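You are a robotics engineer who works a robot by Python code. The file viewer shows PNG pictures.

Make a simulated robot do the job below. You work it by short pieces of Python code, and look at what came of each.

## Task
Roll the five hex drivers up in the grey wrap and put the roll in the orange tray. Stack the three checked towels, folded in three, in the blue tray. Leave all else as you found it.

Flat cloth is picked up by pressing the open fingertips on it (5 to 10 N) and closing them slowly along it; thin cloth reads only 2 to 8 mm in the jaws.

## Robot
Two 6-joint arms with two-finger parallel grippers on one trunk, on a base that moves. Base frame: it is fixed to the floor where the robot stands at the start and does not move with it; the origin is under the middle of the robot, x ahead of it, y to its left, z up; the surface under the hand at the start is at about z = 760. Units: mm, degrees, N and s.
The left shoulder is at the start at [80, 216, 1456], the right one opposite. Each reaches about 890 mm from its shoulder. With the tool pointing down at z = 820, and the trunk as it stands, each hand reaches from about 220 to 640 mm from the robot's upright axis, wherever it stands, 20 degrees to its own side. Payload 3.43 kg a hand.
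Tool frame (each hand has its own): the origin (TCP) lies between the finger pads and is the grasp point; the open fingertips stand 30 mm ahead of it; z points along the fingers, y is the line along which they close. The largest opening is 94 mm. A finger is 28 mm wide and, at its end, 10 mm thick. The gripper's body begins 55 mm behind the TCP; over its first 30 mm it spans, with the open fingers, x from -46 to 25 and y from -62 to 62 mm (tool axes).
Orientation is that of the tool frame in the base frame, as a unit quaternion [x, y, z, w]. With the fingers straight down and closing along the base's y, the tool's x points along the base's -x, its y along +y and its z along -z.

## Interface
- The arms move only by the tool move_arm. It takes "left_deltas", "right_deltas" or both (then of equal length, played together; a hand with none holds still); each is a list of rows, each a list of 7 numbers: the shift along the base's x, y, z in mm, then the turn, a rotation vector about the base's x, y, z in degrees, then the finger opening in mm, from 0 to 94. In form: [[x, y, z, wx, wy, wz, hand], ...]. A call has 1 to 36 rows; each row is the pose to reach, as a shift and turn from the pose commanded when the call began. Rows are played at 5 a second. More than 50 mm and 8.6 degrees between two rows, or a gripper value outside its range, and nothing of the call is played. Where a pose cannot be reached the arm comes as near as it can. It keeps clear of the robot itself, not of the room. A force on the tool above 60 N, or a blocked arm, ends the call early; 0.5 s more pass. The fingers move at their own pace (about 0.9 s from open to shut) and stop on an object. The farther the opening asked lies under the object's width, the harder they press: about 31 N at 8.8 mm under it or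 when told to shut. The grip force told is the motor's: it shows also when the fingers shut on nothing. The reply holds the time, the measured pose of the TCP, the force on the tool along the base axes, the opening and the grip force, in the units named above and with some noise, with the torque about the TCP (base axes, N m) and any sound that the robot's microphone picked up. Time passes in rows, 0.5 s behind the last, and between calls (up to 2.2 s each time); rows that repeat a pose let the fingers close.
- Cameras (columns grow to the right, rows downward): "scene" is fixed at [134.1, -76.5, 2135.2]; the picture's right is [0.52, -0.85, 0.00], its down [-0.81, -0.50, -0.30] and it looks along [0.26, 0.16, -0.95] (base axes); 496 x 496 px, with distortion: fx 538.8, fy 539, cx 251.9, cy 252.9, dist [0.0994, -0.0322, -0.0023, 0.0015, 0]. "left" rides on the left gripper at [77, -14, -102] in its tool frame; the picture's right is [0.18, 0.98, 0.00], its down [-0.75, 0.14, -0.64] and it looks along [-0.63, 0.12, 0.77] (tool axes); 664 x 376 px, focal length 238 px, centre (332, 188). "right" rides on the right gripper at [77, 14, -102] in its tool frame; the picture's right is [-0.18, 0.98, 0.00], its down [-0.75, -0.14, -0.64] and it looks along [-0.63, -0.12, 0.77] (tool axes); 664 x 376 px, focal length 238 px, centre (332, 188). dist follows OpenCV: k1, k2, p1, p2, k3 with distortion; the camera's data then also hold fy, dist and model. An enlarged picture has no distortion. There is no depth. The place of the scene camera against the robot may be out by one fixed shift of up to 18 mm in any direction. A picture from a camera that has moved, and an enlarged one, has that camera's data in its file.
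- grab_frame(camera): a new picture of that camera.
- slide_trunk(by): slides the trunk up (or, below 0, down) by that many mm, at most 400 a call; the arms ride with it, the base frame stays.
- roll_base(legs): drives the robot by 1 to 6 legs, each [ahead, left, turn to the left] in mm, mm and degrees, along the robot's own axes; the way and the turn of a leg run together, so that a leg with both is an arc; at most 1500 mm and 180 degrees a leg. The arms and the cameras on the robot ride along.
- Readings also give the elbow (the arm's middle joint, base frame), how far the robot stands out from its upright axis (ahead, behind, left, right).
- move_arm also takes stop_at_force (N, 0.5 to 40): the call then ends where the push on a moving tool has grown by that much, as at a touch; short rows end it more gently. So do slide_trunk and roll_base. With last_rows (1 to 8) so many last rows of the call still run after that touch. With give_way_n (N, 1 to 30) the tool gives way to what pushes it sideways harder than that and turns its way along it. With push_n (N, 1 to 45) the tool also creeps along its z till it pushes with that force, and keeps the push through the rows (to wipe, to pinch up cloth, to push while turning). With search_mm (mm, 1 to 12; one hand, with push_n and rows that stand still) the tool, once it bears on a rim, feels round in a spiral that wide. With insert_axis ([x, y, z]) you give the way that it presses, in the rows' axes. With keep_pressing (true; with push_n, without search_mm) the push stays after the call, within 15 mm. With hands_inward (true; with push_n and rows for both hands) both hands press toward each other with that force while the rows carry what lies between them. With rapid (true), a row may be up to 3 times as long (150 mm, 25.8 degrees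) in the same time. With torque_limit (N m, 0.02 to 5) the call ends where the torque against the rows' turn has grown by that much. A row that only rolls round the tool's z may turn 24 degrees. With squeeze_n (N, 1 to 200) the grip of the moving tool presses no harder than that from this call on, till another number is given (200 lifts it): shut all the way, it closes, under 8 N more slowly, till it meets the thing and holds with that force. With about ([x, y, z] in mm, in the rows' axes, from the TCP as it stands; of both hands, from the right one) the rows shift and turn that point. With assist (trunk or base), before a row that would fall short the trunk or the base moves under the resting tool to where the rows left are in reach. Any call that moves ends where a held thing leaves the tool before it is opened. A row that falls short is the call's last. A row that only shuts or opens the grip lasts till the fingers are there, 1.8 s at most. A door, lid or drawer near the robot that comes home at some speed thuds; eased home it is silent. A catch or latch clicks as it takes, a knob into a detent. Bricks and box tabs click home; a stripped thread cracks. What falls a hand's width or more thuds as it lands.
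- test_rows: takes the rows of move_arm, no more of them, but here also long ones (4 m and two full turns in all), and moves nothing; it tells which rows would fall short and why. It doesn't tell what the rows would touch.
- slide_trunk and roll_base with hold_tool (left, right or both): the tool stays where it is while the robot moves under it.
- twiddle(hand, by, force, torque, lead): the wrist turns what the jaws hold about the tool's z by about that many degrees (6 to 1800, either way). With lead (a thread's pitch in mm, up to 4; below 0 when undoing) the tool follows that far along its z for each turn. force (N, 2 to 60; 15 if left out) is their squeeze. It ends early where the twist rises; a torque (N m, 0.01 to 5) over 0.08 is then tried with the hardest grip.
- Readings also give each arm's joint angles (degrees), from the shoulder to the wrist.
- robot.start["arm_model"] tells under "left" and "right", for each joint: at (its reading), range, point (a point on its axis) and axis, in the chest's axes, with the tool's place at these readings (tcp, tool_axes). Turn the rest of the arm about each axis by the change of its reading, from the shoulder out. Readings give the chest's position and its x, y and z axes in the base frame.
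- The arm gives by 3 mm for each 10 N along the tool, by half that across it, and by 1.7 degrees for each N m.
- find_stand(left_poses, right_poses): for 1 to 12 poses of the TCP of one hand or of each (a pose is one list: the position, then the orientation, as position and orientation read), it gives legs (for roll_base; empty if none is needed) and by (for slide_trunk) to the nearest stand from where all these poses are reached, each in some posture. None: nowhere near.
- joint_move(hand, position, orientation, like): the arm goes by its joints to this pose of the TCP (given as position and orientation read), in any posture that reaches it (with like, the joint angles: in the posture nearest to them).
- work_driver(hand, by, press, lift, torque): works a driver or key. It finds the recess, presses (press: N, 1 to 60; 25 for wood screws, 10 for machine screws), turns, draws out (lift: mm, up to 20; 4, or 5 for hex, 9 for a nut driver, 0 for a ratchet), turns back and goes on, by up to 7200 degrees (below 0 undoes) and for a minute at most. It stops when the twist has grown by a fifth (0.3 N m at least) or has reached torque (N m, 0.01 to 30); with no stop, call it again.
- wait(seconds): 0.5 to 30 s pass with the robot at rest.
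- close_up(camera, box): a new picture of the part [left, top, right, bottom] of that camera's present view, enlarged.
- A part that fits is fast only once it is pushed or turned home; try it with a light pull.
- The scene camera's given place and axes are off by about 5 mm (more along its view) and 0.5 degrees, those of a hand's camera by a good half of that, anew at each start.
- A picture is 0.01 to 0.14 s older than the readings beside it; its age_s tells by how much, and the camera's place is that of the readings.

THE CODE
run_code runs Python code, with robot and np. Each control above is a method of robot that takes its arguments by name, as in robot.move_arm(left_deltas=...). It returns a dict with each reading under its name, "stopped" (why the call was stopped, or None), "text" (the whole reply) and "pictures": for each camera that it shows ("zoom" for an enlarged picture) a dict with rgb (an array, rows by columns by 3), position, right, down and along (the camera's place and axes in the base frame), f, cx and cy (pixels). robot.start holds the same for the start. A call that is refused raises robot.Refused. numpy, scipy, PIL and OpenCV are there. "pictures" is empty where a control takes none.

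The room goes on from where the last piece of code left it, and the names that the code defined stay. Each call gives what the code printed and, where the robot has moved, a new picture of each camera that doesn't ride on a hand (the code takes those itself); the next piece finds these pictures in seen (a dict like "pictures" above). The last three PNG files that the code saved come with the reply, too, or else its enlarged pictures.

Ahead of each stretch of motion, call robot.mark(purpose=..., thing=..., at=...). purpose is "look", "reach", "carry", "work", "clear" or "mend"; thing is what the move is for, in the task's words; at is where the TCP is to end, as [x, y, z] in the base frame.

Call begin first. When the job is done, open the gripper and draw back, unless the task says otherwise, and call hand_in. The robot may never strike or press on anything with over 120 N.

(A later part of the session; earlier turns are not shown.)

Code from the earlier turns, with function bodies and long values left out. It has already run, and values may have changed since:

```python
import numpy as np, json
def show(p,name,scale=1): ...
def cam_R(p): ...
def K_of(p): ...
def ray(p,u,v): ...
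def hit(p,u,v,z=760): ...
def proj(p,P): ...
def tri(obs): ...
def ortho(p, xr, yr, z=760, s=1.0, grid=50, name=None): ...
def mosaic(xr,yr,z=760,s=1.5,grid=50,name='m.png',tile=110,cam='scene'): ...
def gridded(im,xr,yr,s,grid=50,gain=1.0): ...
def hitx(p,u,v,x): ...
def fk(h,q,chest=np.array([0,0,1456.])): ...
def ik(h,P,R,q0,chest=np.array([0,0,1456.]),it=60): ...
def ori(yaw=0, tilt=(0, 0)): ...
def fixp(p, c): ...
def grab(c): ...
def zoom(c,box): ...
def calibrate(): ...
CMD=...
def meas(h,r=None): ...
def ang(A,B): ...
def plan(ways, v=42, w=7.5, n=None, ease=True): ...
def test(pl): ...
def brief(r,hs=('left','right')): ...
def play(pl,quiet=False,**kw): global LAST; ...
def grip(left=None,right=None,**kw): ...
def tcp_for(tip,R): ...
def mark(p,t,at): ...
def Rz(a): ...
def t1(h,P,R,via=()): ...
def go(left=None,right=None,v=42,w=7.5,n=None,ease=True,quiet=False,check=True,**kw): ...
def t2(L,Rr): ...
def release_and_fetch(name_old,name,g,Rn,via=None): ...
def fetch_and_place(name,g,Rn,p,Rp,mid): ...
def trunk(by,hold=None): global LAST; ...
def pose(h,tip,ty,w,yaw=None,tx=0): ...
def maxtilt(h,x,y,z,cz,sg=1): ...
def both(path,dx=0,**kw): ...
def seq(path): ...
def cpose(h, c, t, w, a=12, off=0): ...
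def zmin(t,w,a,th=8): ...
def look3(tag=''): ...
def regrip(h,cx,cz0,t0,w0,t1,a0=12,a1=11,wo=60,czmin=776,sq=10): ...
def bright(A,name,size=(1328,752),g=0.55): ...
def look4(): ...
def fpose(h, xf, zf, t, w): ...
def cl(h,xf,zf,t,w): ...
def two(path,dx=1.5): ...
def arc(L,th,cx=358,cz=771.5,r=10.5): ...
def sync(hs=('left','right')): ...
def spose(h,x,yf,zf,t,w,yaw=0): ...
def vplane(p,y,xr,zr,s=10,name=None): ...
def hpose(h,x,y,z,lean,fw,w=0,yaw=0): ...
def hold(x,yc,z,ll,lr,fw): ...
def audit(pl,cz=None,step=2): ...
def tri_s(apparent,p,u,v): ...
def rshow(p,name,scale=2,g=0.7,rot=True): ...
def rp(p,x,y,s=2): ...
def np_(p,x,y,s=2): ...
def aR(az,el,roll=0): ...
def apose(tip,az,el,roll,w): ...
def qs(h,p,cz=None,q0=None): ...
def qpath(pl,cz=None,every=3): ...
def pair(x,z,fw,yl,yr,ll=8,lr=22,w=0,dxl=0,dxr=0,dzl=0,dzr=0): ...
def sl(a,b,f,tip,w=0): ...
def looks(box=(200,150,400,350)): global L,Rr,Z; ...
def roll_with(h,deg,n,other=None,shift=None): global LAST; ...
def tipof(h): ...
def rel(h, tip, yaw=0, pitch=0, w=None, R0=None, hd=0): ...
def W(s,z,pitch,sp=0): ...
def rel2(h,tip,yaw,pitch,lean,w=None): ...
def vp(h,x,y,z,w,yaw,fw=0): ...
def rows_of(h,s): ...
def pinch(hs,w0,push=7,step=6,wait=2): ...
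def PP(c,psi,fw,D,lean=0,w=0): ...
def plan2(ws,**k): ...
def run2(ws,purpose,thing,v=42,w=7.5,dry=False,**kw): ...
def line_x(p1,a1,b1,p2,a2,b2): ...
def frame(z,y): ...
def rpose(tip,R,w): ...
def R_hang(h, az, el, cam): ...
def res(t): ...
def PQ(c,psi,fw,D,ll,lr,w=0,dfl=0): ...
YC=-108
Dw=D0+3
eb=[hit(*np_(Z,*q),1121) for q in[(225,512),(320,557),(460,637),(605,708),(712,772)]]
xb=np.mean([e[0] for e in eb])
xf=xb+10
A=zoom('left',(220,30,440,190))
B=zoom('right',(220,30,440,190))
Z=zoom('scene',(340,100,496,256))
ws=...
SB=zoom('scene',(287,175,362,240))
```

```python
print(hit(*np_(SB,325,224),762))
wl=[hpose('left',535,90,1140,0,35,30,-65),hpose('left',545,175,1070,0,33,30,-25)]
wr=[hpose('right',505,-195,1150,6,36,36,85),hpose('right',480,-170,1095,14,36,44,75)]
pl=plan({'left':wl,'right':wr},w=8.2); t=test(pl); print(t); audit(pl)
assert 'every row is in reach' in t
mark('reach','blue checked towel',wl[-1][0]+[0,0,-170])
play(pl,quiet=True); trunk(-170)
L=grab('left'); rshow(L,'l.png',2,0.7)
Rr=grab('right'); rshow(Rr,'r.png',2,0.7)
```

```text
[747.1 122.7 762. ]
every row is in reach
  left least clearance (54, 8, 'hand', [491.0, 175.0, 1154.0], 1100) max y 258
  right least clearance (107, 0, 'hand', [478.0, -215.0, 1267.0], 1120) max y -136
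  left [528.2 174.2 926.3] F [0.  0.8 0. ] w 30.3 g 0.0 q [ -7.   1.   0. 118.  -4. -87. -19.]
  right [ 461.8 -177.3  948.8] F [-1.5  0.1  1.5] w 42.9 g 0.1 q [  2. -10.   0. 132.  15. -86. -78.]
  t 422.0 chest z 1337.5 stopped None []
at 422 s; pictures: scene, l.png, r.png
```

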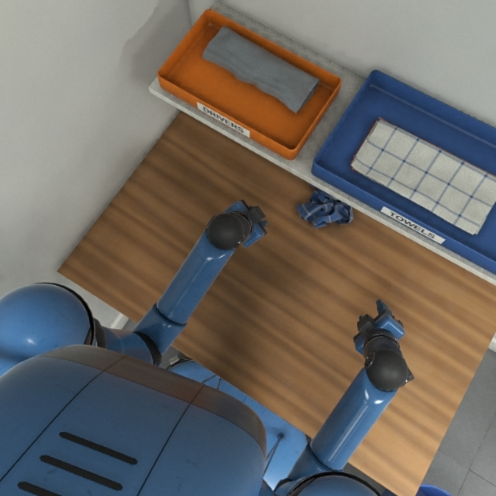

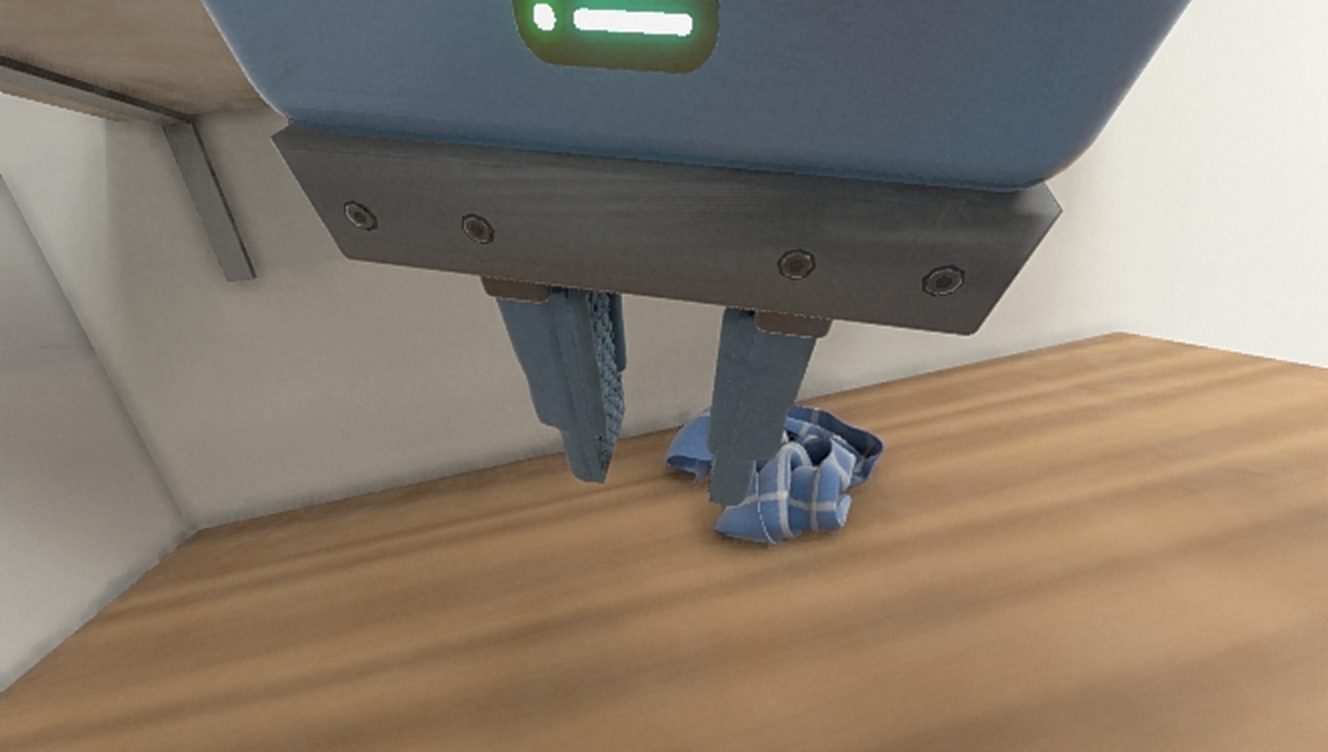

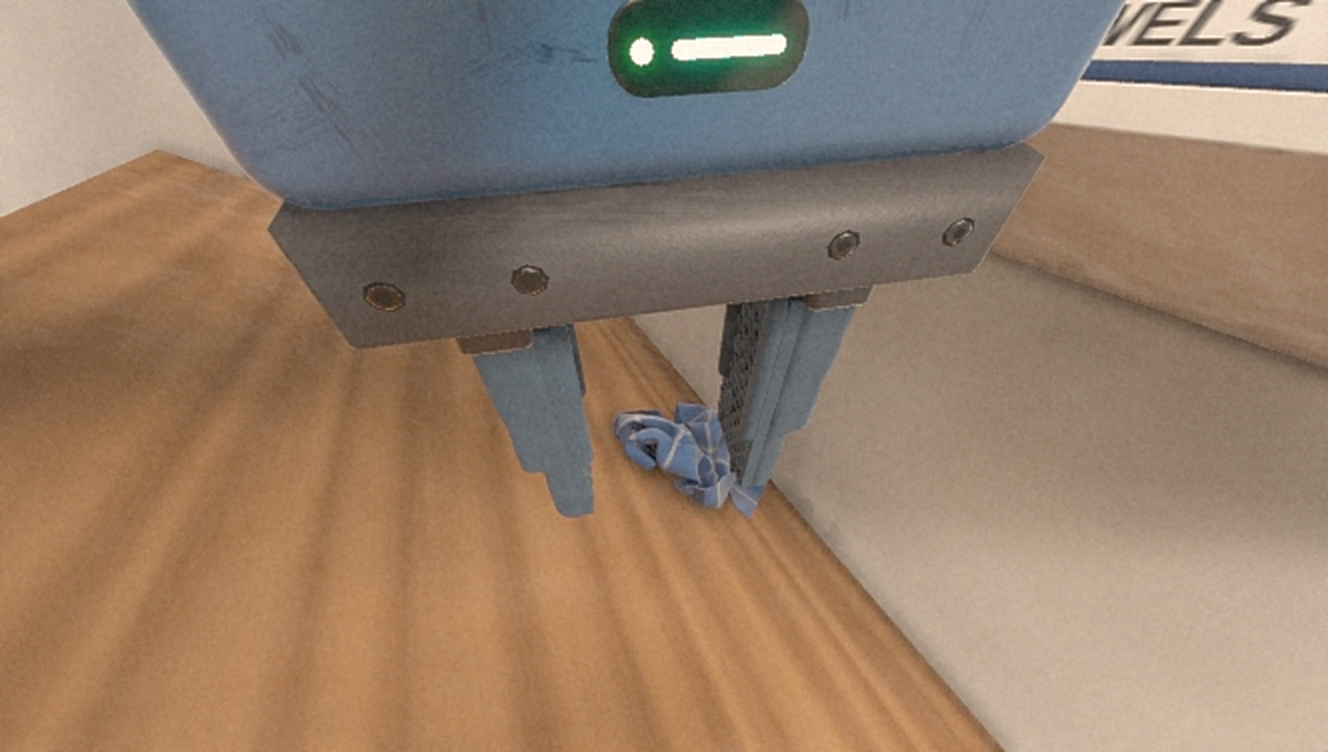

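```python
A=zoom('left',(295,122,345,172)); rshow(A,'a.png',2,0.55)
B=zoom('right',(275,112,362,180)); rshow(B,'b.png',2,0.7)
SB=zoom('scene',(297,175,337,215)); rshow(SB,'c.png',2,0.7,False)
```

```text
at 422 s; pictures: a.png, b.png, c.png
```

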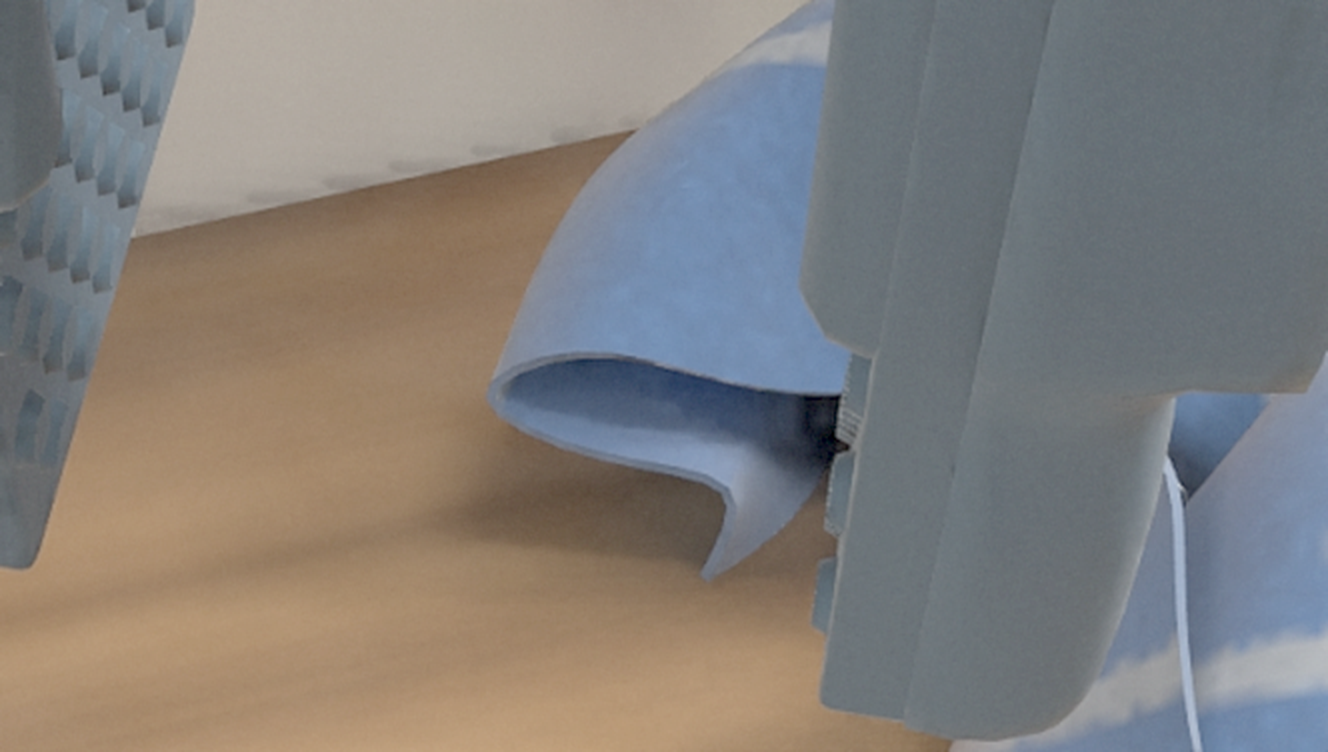

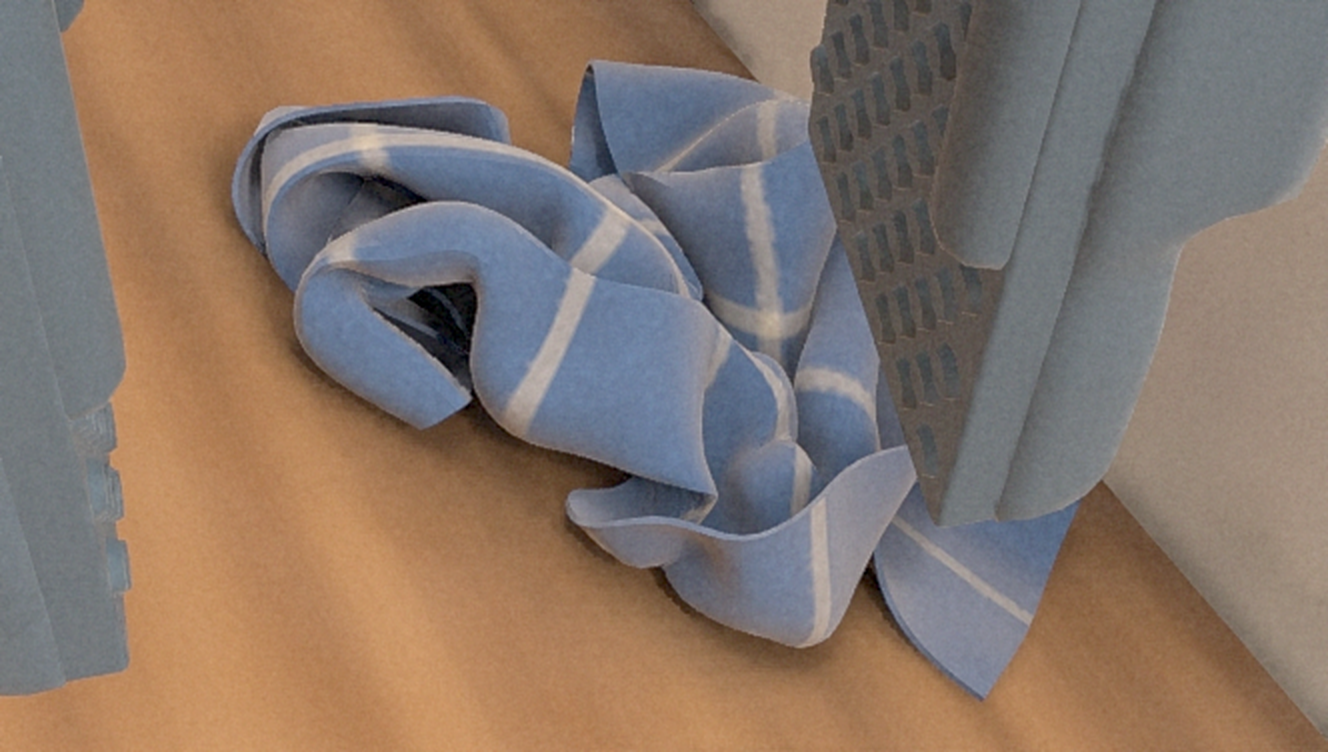

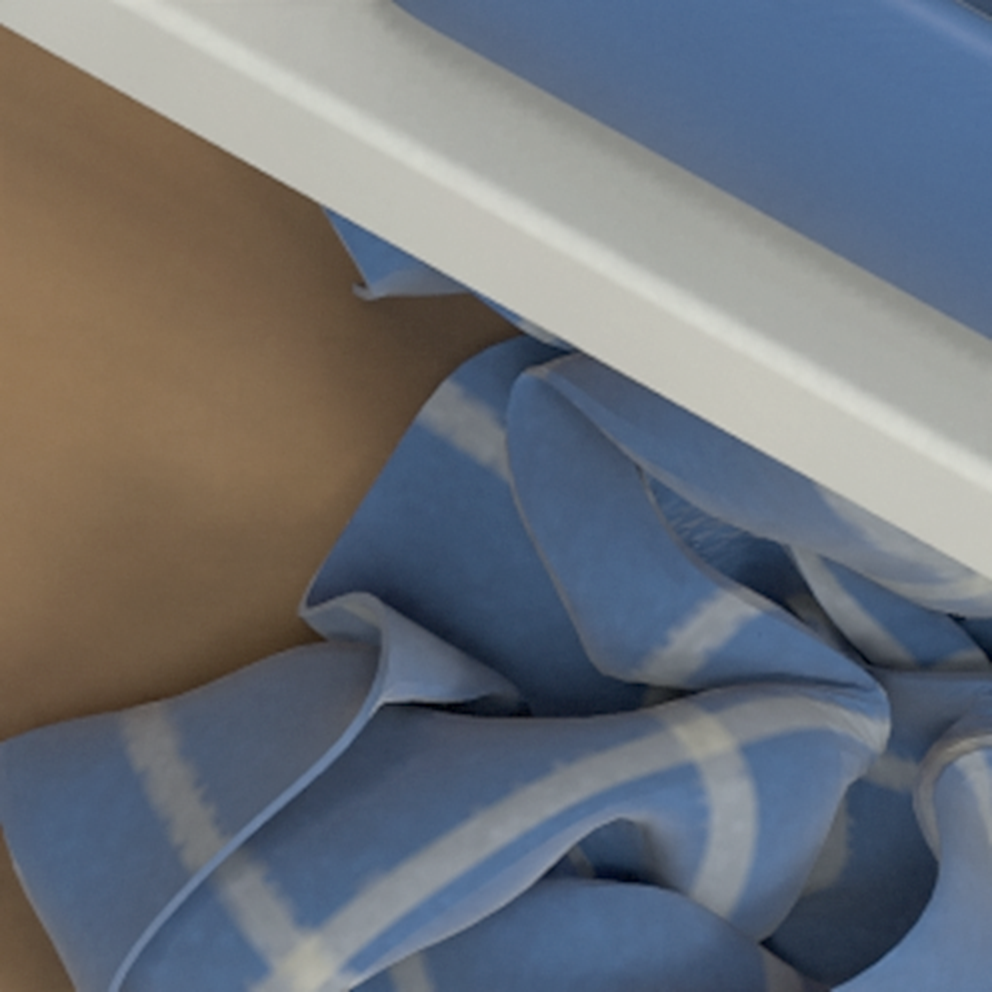

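```python
print('corner',tri([rp(A,707,578),np_(SB,355,290)]),hit(*rp(A,707,578),761))
print('knee',tri([rp(A,728,490),np_(SB,372,290)]))
print('fold tip',tri([rp(A,493,392),rp(B,592,62)]))
print('hem stripe',tri([rp(B,625,172),np_(SB,535,330)]))
print('edge2',hit(*rp(A,790,515),761),hit(*rp(A,832,465),761),tri([rp(A,800,505),np_(SB,465,294)]))
for z in(761,770,780): print('far right',hit(*rp(B,985,698),z),hit(*rp(B,1030,622),z),hit(*rp(B,878,560),z))
```

```text
corner (array([748.2, 124.5, 761.4]), [0.9728674668313247, 0.972867466831414]) [749.7 125.2 761. ]
knee (array([743.7, 121.5, 773.9]), [1.3332618919654164, 1.333261891965369])
fold tip (array([751.9, 145. , 786.5]), [1.2469388890054058, 1.246938889005316])
hem stripe (array([741.4, 103. , 783.1]), [3.089067712904133, 3.089067712904083])
edge2 [758.4 113.  761. ] [766.9 105.3 761. ] (array([752.1, 112.8, 765.6]), [0.41719778487155623, 0.4171977848715029])
far right [762.  -22.5 761. ] [791.9  -1.5 761. ] [761.   13.2 761. ]
far right [747.6 -32.  770. ] [776.3 -11.8 770. ] [746.6   2.3 770. ]
far right [731.6 -42.5 780. ] [759.  -23.2 780. ] [730.7  -9.7 780. ]
at 422 s; pictures: none, as the robot has not moved
```

```python
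gb=apose((760,125,780),-38,-35,-80,24)
pre=rpose(np.array((760,125,780))-38*gb[1][:,2],gb[1],24)
l0=tuple(CMD['left'])
pl=plan({'left':[sl(l0,pre,.6,(655,180,850),26),pre]},v=[42,28],w=8.2); t=test(pl); print(len(pl['left']),t,test(plan({'left':[pre,gb]}))); audit(pl); qpath(pl,every=4)
assert 'every row is in reach' in t
mark('reach','blue checked towel',gb[0]); play(pl)
A2=zoom('left',(230,40,440,200)); rshow(A2,'a.png',2,0.6)
L=grab('left'); rshow(L,'l.png',2,0.6)
```

```text
12 every row is in reach every row is in reach
  left least clearance (41, 11, 'hand', [671.0, 195.0, 859.0], 700) max y 316
  left 0 [ -6.   1.   0. 117.  -3. -83. -24.] 0.0
  left 4 [  1.   4.   0. 102.  12. -63. -64.] 0.0
  left 8 [   5.   15.    0.   78.   35.  -51. -113.] 0.0
  left 11 [   5.   28.    0.   51.   52.  -46. -150.] 0.0
  left [715.2 158.7 819.3] F [ 0.2  1.4 -1.6] w 24.3 g 0.0 q [   5.   27.    0.   52.   51.  -46. -148.]
  t 424.9 chest z 1337.4 stopped None ["left joints allow a turn about the tool's z of: [20.0, -320.0]"]
at 425 s; pictures: scene, a.png, l.png
```

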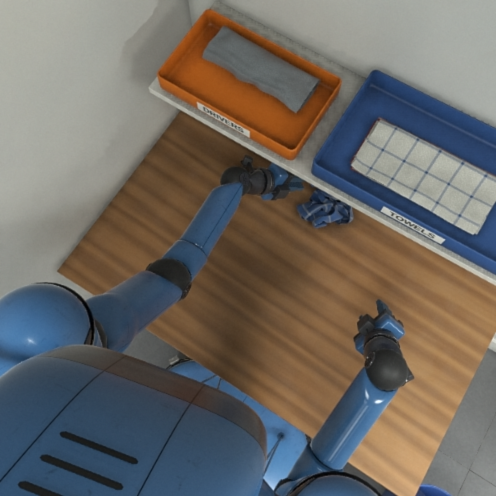

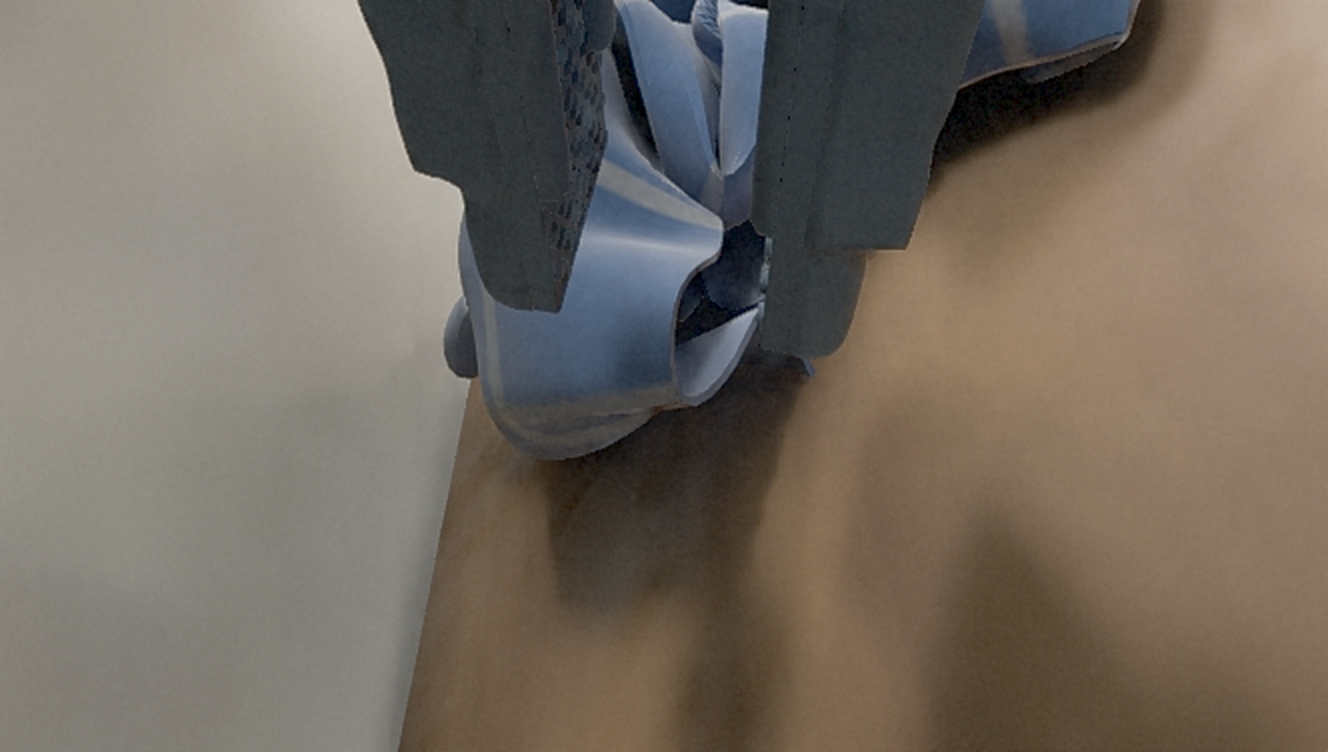

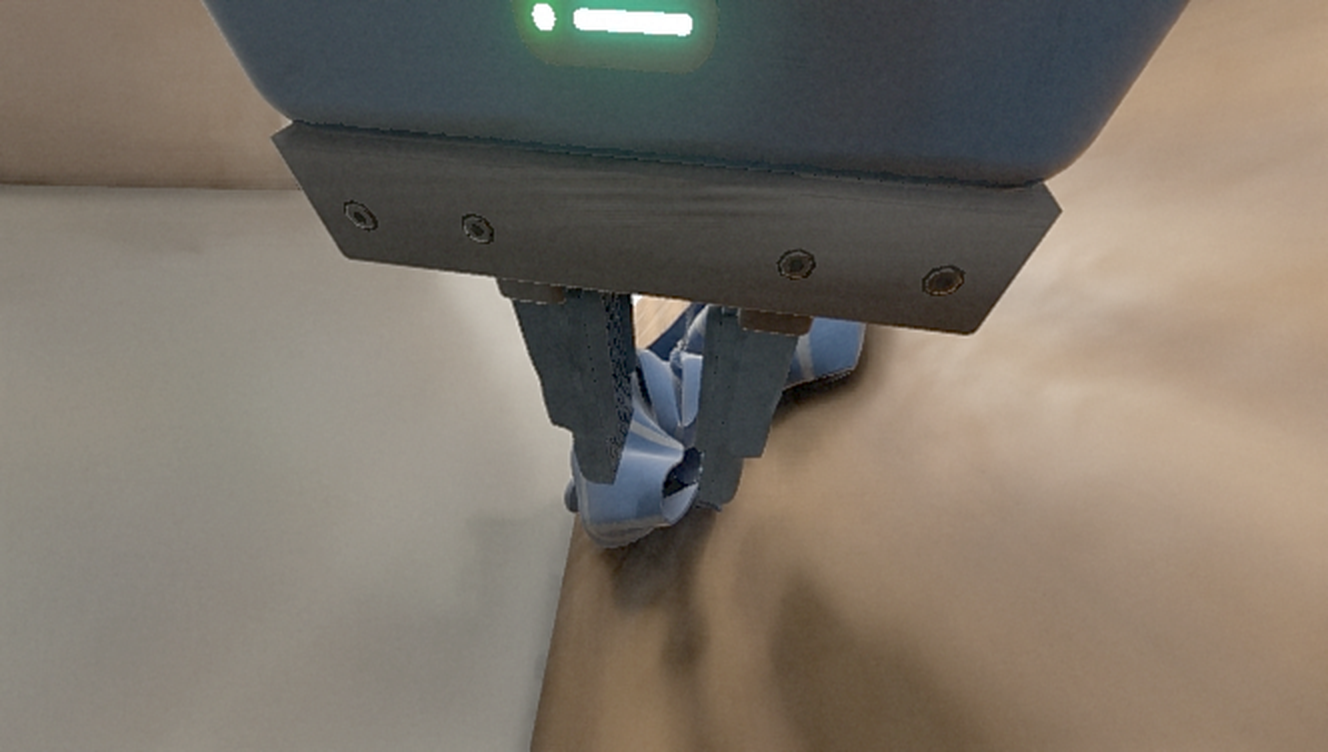

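```python
L=grab('left'); rshow(L,'l.png',2,0.7)
Rr=grab('right'); rshow(Rr,'r.png',2,0.7)
S=grab('scene'); rshow(S,'z.png',2,0.75,False)
```

```text
at 425 s; pictures: l.png, r.png, z.png
```

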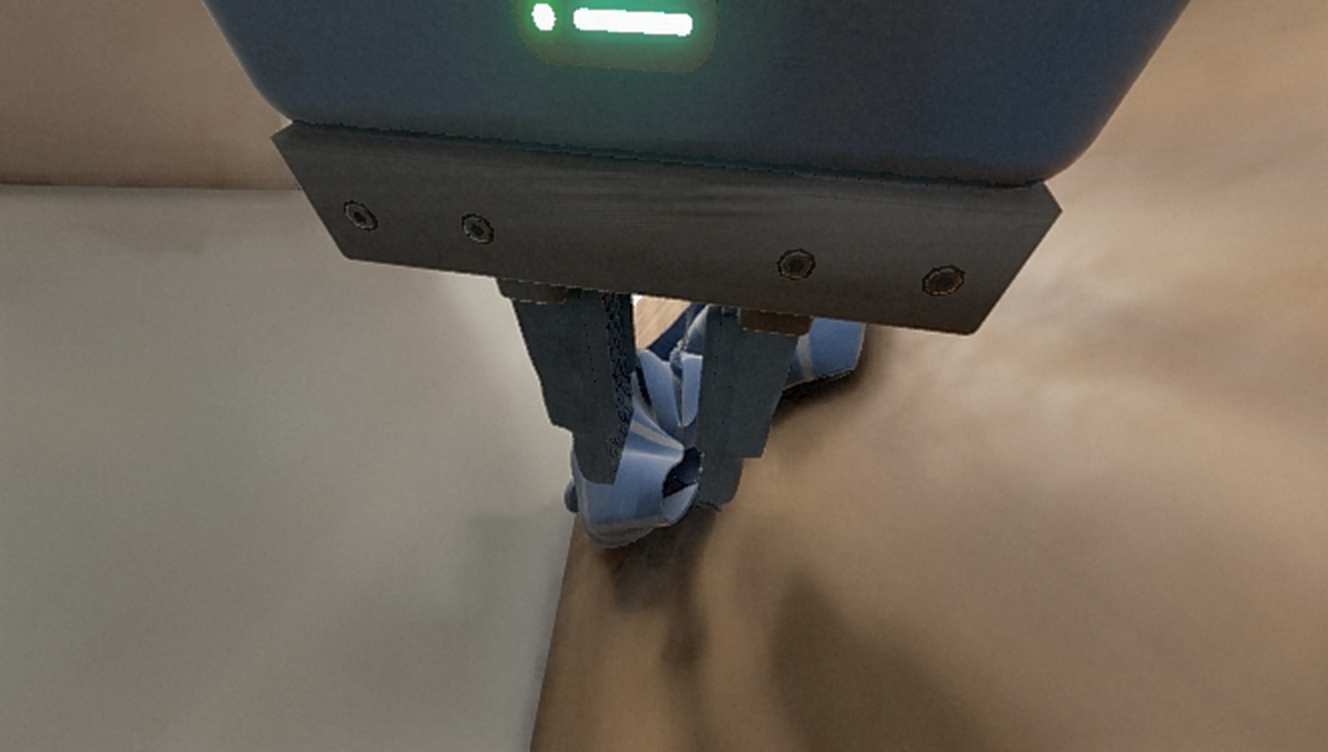

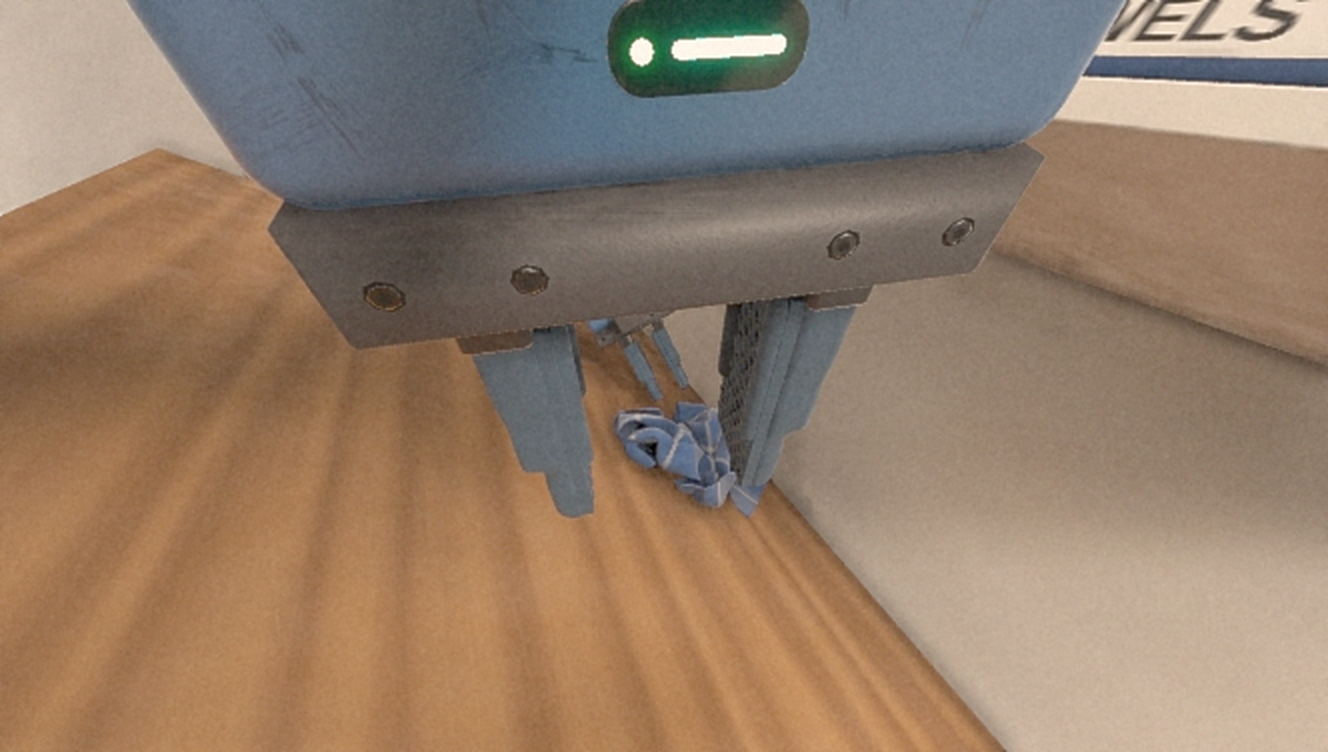

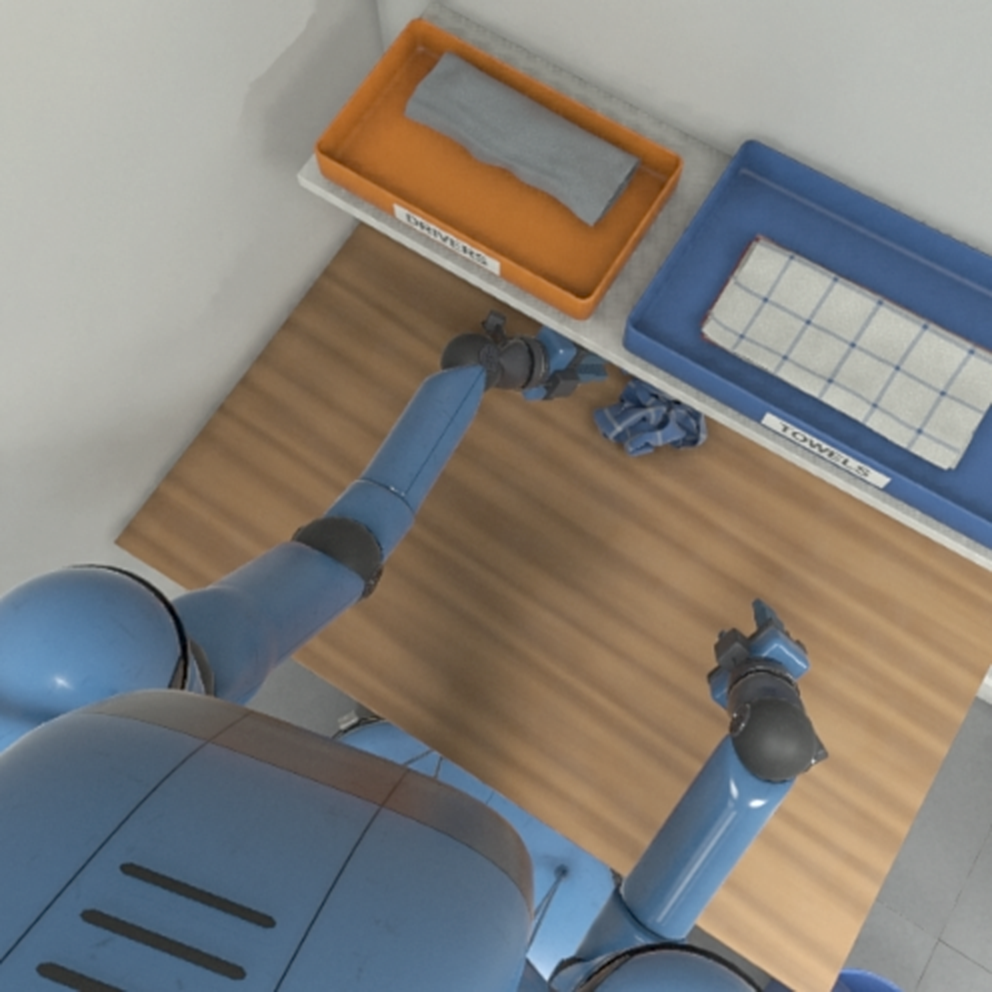

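```python
mark('reach','blue checked towel',gb[0])
go(left=[gb],v=16,stop_at_force=10)
L=grab('left'); rshow(L,'l.png',2,0.6)
Lz=zoom('left',(260,80,420,240)); rshow(Lz,'lz.png',2,0.6)
Rz=zoom('right',(280,100,380,200)); rshow(Rz,'r.png',2,0.6)
```

```text
left [739.9 139.5 797.8] F [-0.9  2.   0. ] w 24.2 g 0.1 q [   3.   38.    0.   30.   61.  -38. -162.]
  t 426.7 chest z 1337.5 stopped None ["left joints allow a turn about the tool's z of: [10.0, -330.0]"]
at 427 s; pictures: scene, l.png, lz.png, r.png
```

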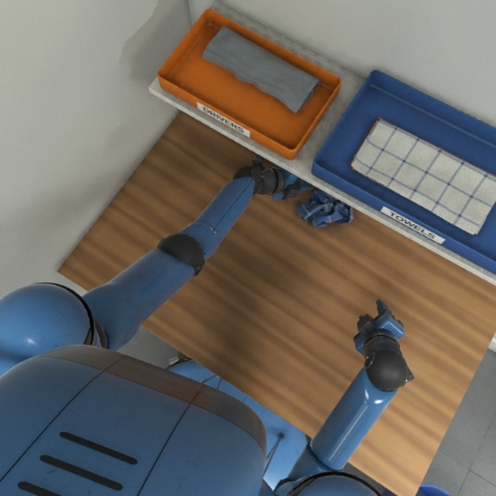

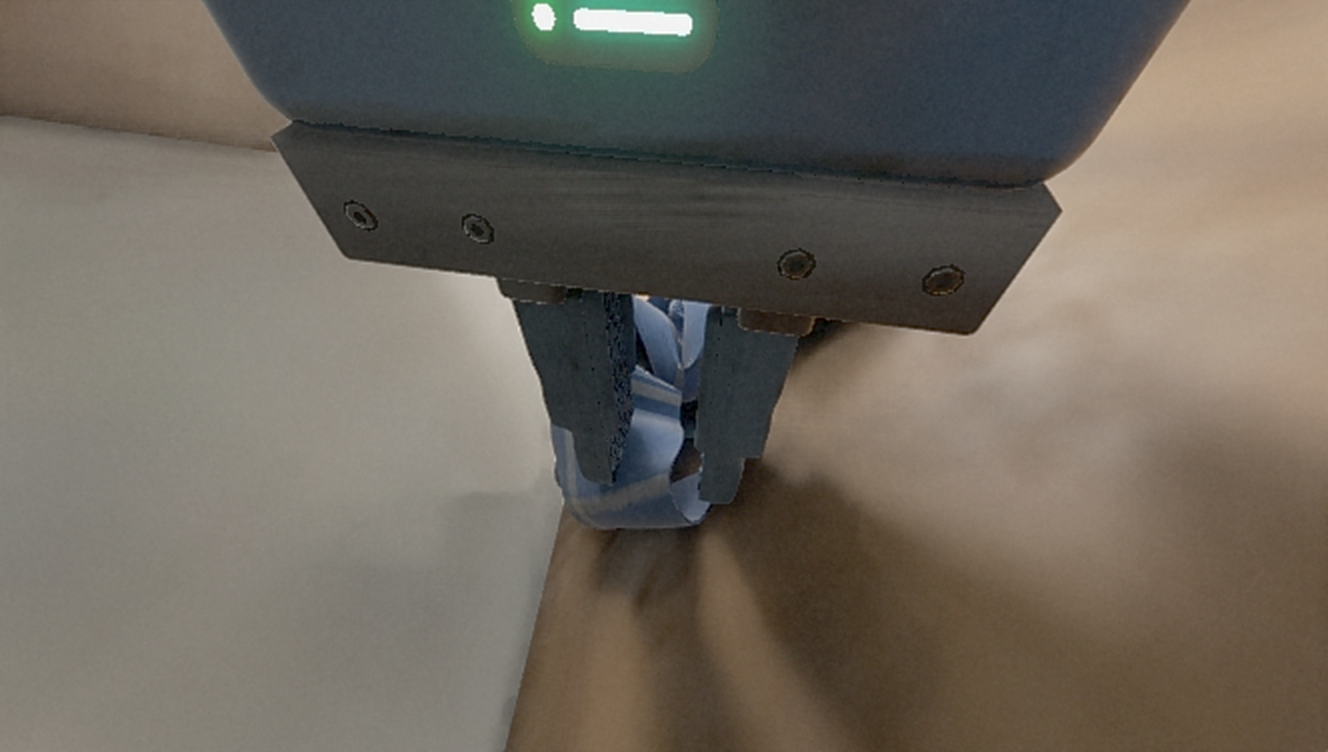

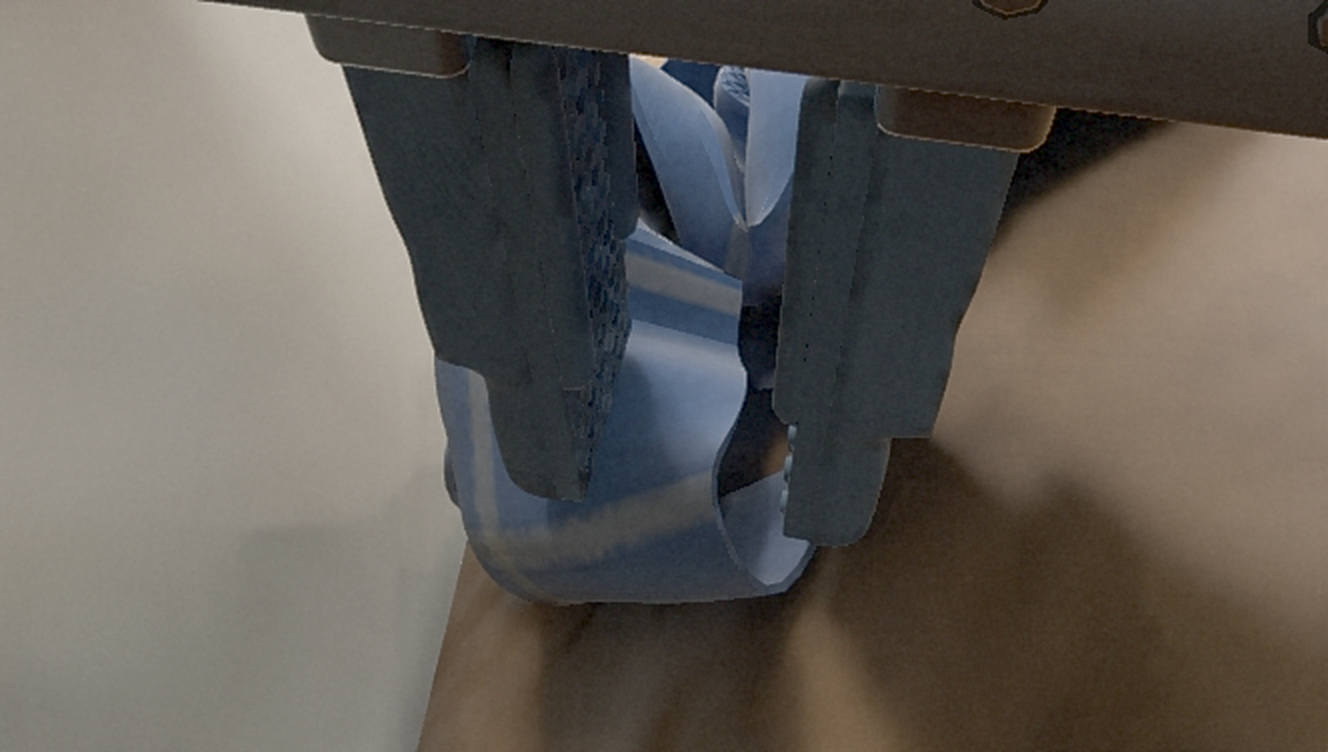

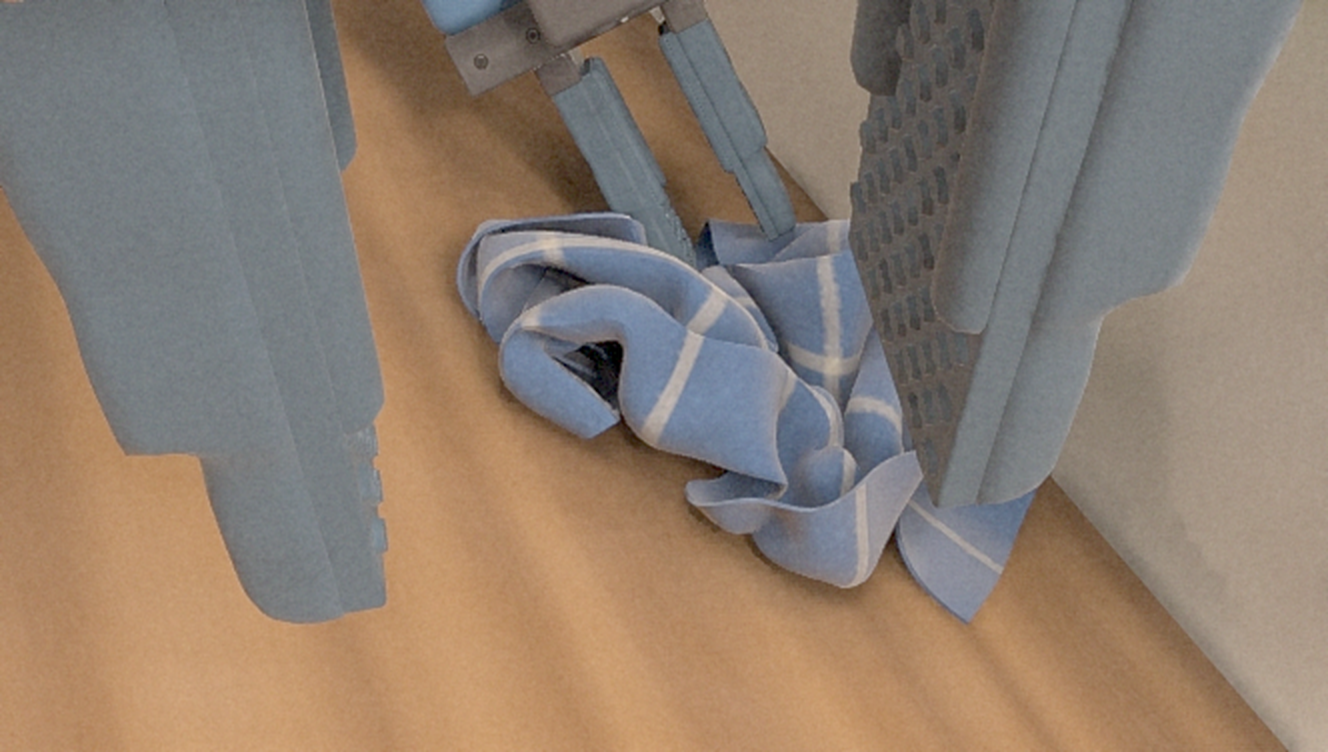

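```python
P,R=meas('left')
def loc(X): return np.round(R.T@(np.array(X)-P),1)
for nm,a,b in [('fold',(770,590),(706,222)),('hemfront',(742,280),(722,266)),]:
    X,e=tri([rp(Lz,*a),rp(Rz,*b)]);print(nm,X,e,loc(X))
# project finger tips
for s in (1,-1):
    for x in (-10,10):
        X=P+R@[x,s*12,30]
        for nm,p in (('L',Lz),('R',Rz)):
            uv=proj(p,X[None])[0];h,w=p['rgb'].shape[:2]
            print(s,x,X.round(),nm,np.round([(w-0.5-uv[0])*2,(h-0.5-uv[1])*2]))
Rz2=zoom('right',(305,140,350,185)); rshow(Rz2,'r.png',2,0.6)
Z=zoom('scene',(280,170,360,240)); rshow(Z,'z.png',2,0.7,False)
```

```text
fold [762.3 148.3 771.5] [1.2592980451697569, 1.2592980451698572] [ 23.  -10.6  25.1]
hemfront [742.6 106.9 782.4] [2.6706482634158504, 2.670648263415712] [-23.7  -4.   27.1]
1 -10 [761. 113. 792.] L [634. 354.]
1 -10 [761. 113. 792.] R [777. 235.]
1 10 [771. 130. 789.] L [600. 480.]
1 10 [771. 130. 789.] R [773. 218.]
-1 -10 [747. 119. 772.] L [803. 379.]
-1 -10 [747. 119. 772.] R [710. 268.]
-1 10 [758. 135. 769.] L [784. 510.]
-1 10 [758. 135. 769.] R [707. 250.]
at 427 s; pictures: r.png, z.png
```

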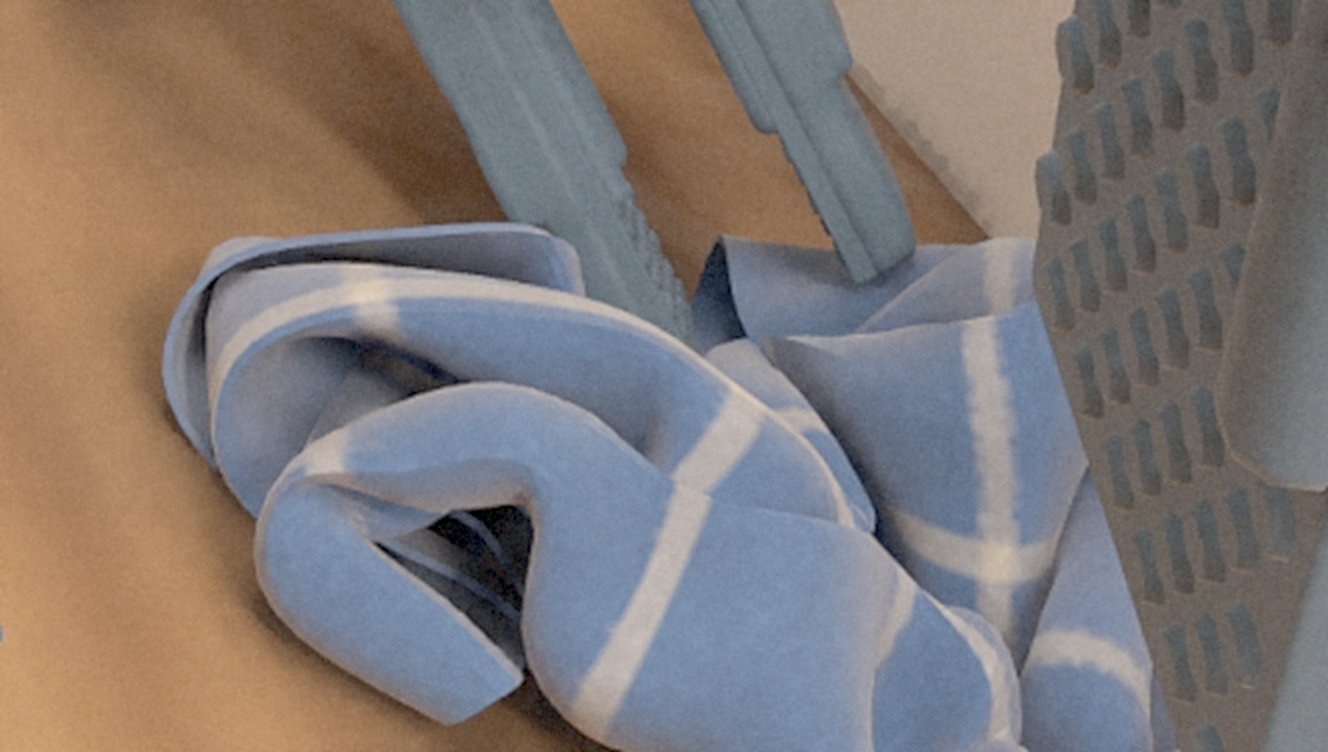

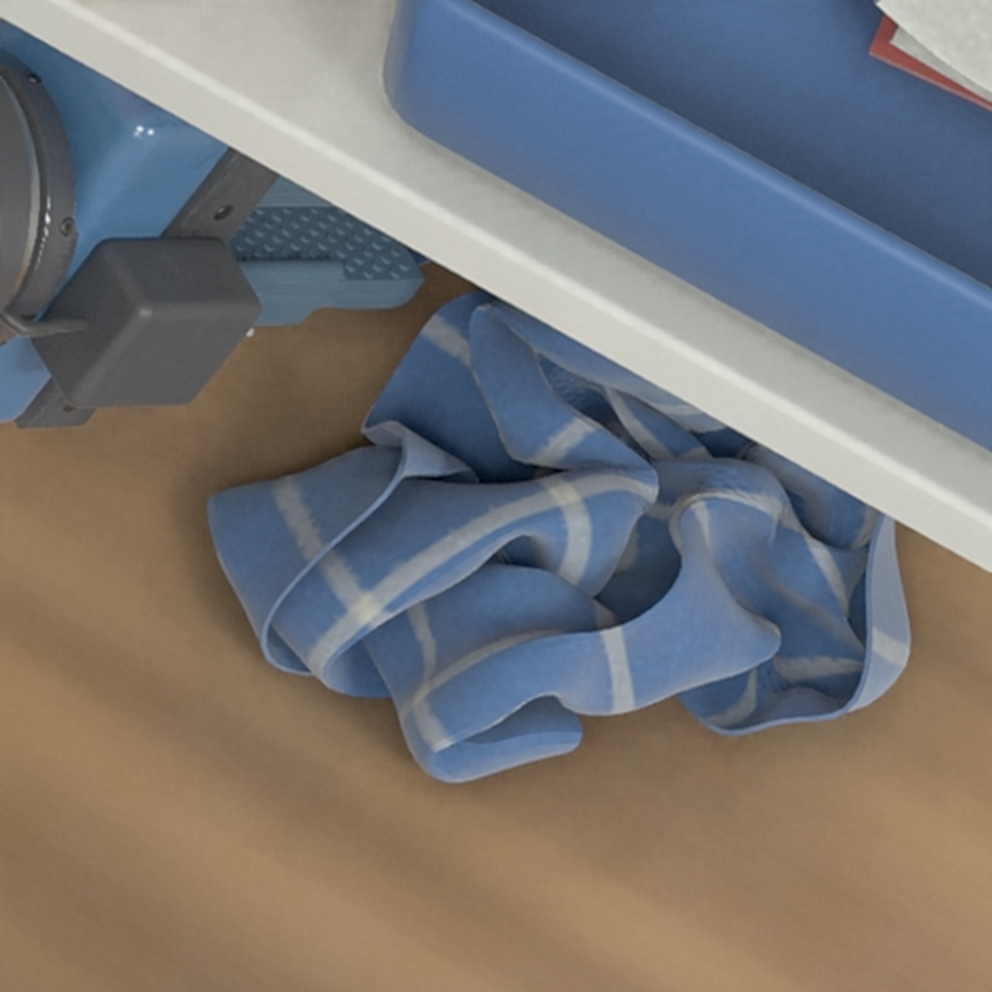

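```python
P0,R0,_=CMD['left']
hv=np.array([0.92,-0.38,0])
a=(P0+5*R0[:,1]+[0,0,3]+3*hv,R0,34)
b=(P0+5*R0[:,1]+[0,0,3]+10*hv,R0,34)
c=(P0+5*R0[:,1]+[0,0,3]+17*hv,R0,34)
pl={'left':[a,b,c]}
print(test(pl))
mark('reach','blue checked towel',c[0])
play(pl,stop_at_force=10)
Lz=zoom('left',(260,80,420,240)); rshow(Lz,'lz.png',2,0.6)
Rz=zoom('right',(295,130,350,185)); rshow(Rz,'r.png',2,0.6)
```

```text
every row is in reach
  left [756.9 132.1 805.5] F [-0.2  1.6 -2.7] w 34.2 g 0.0 q [   2.   46.    0.   14.   70.  -34. -172.]
  t 428.1 chest z 1337.4 stopped None ["left joints allow a turn about the tool's z of: [0.0, 0.0]"]
at 428 s; pictures: scene, lz.png, r.png
```

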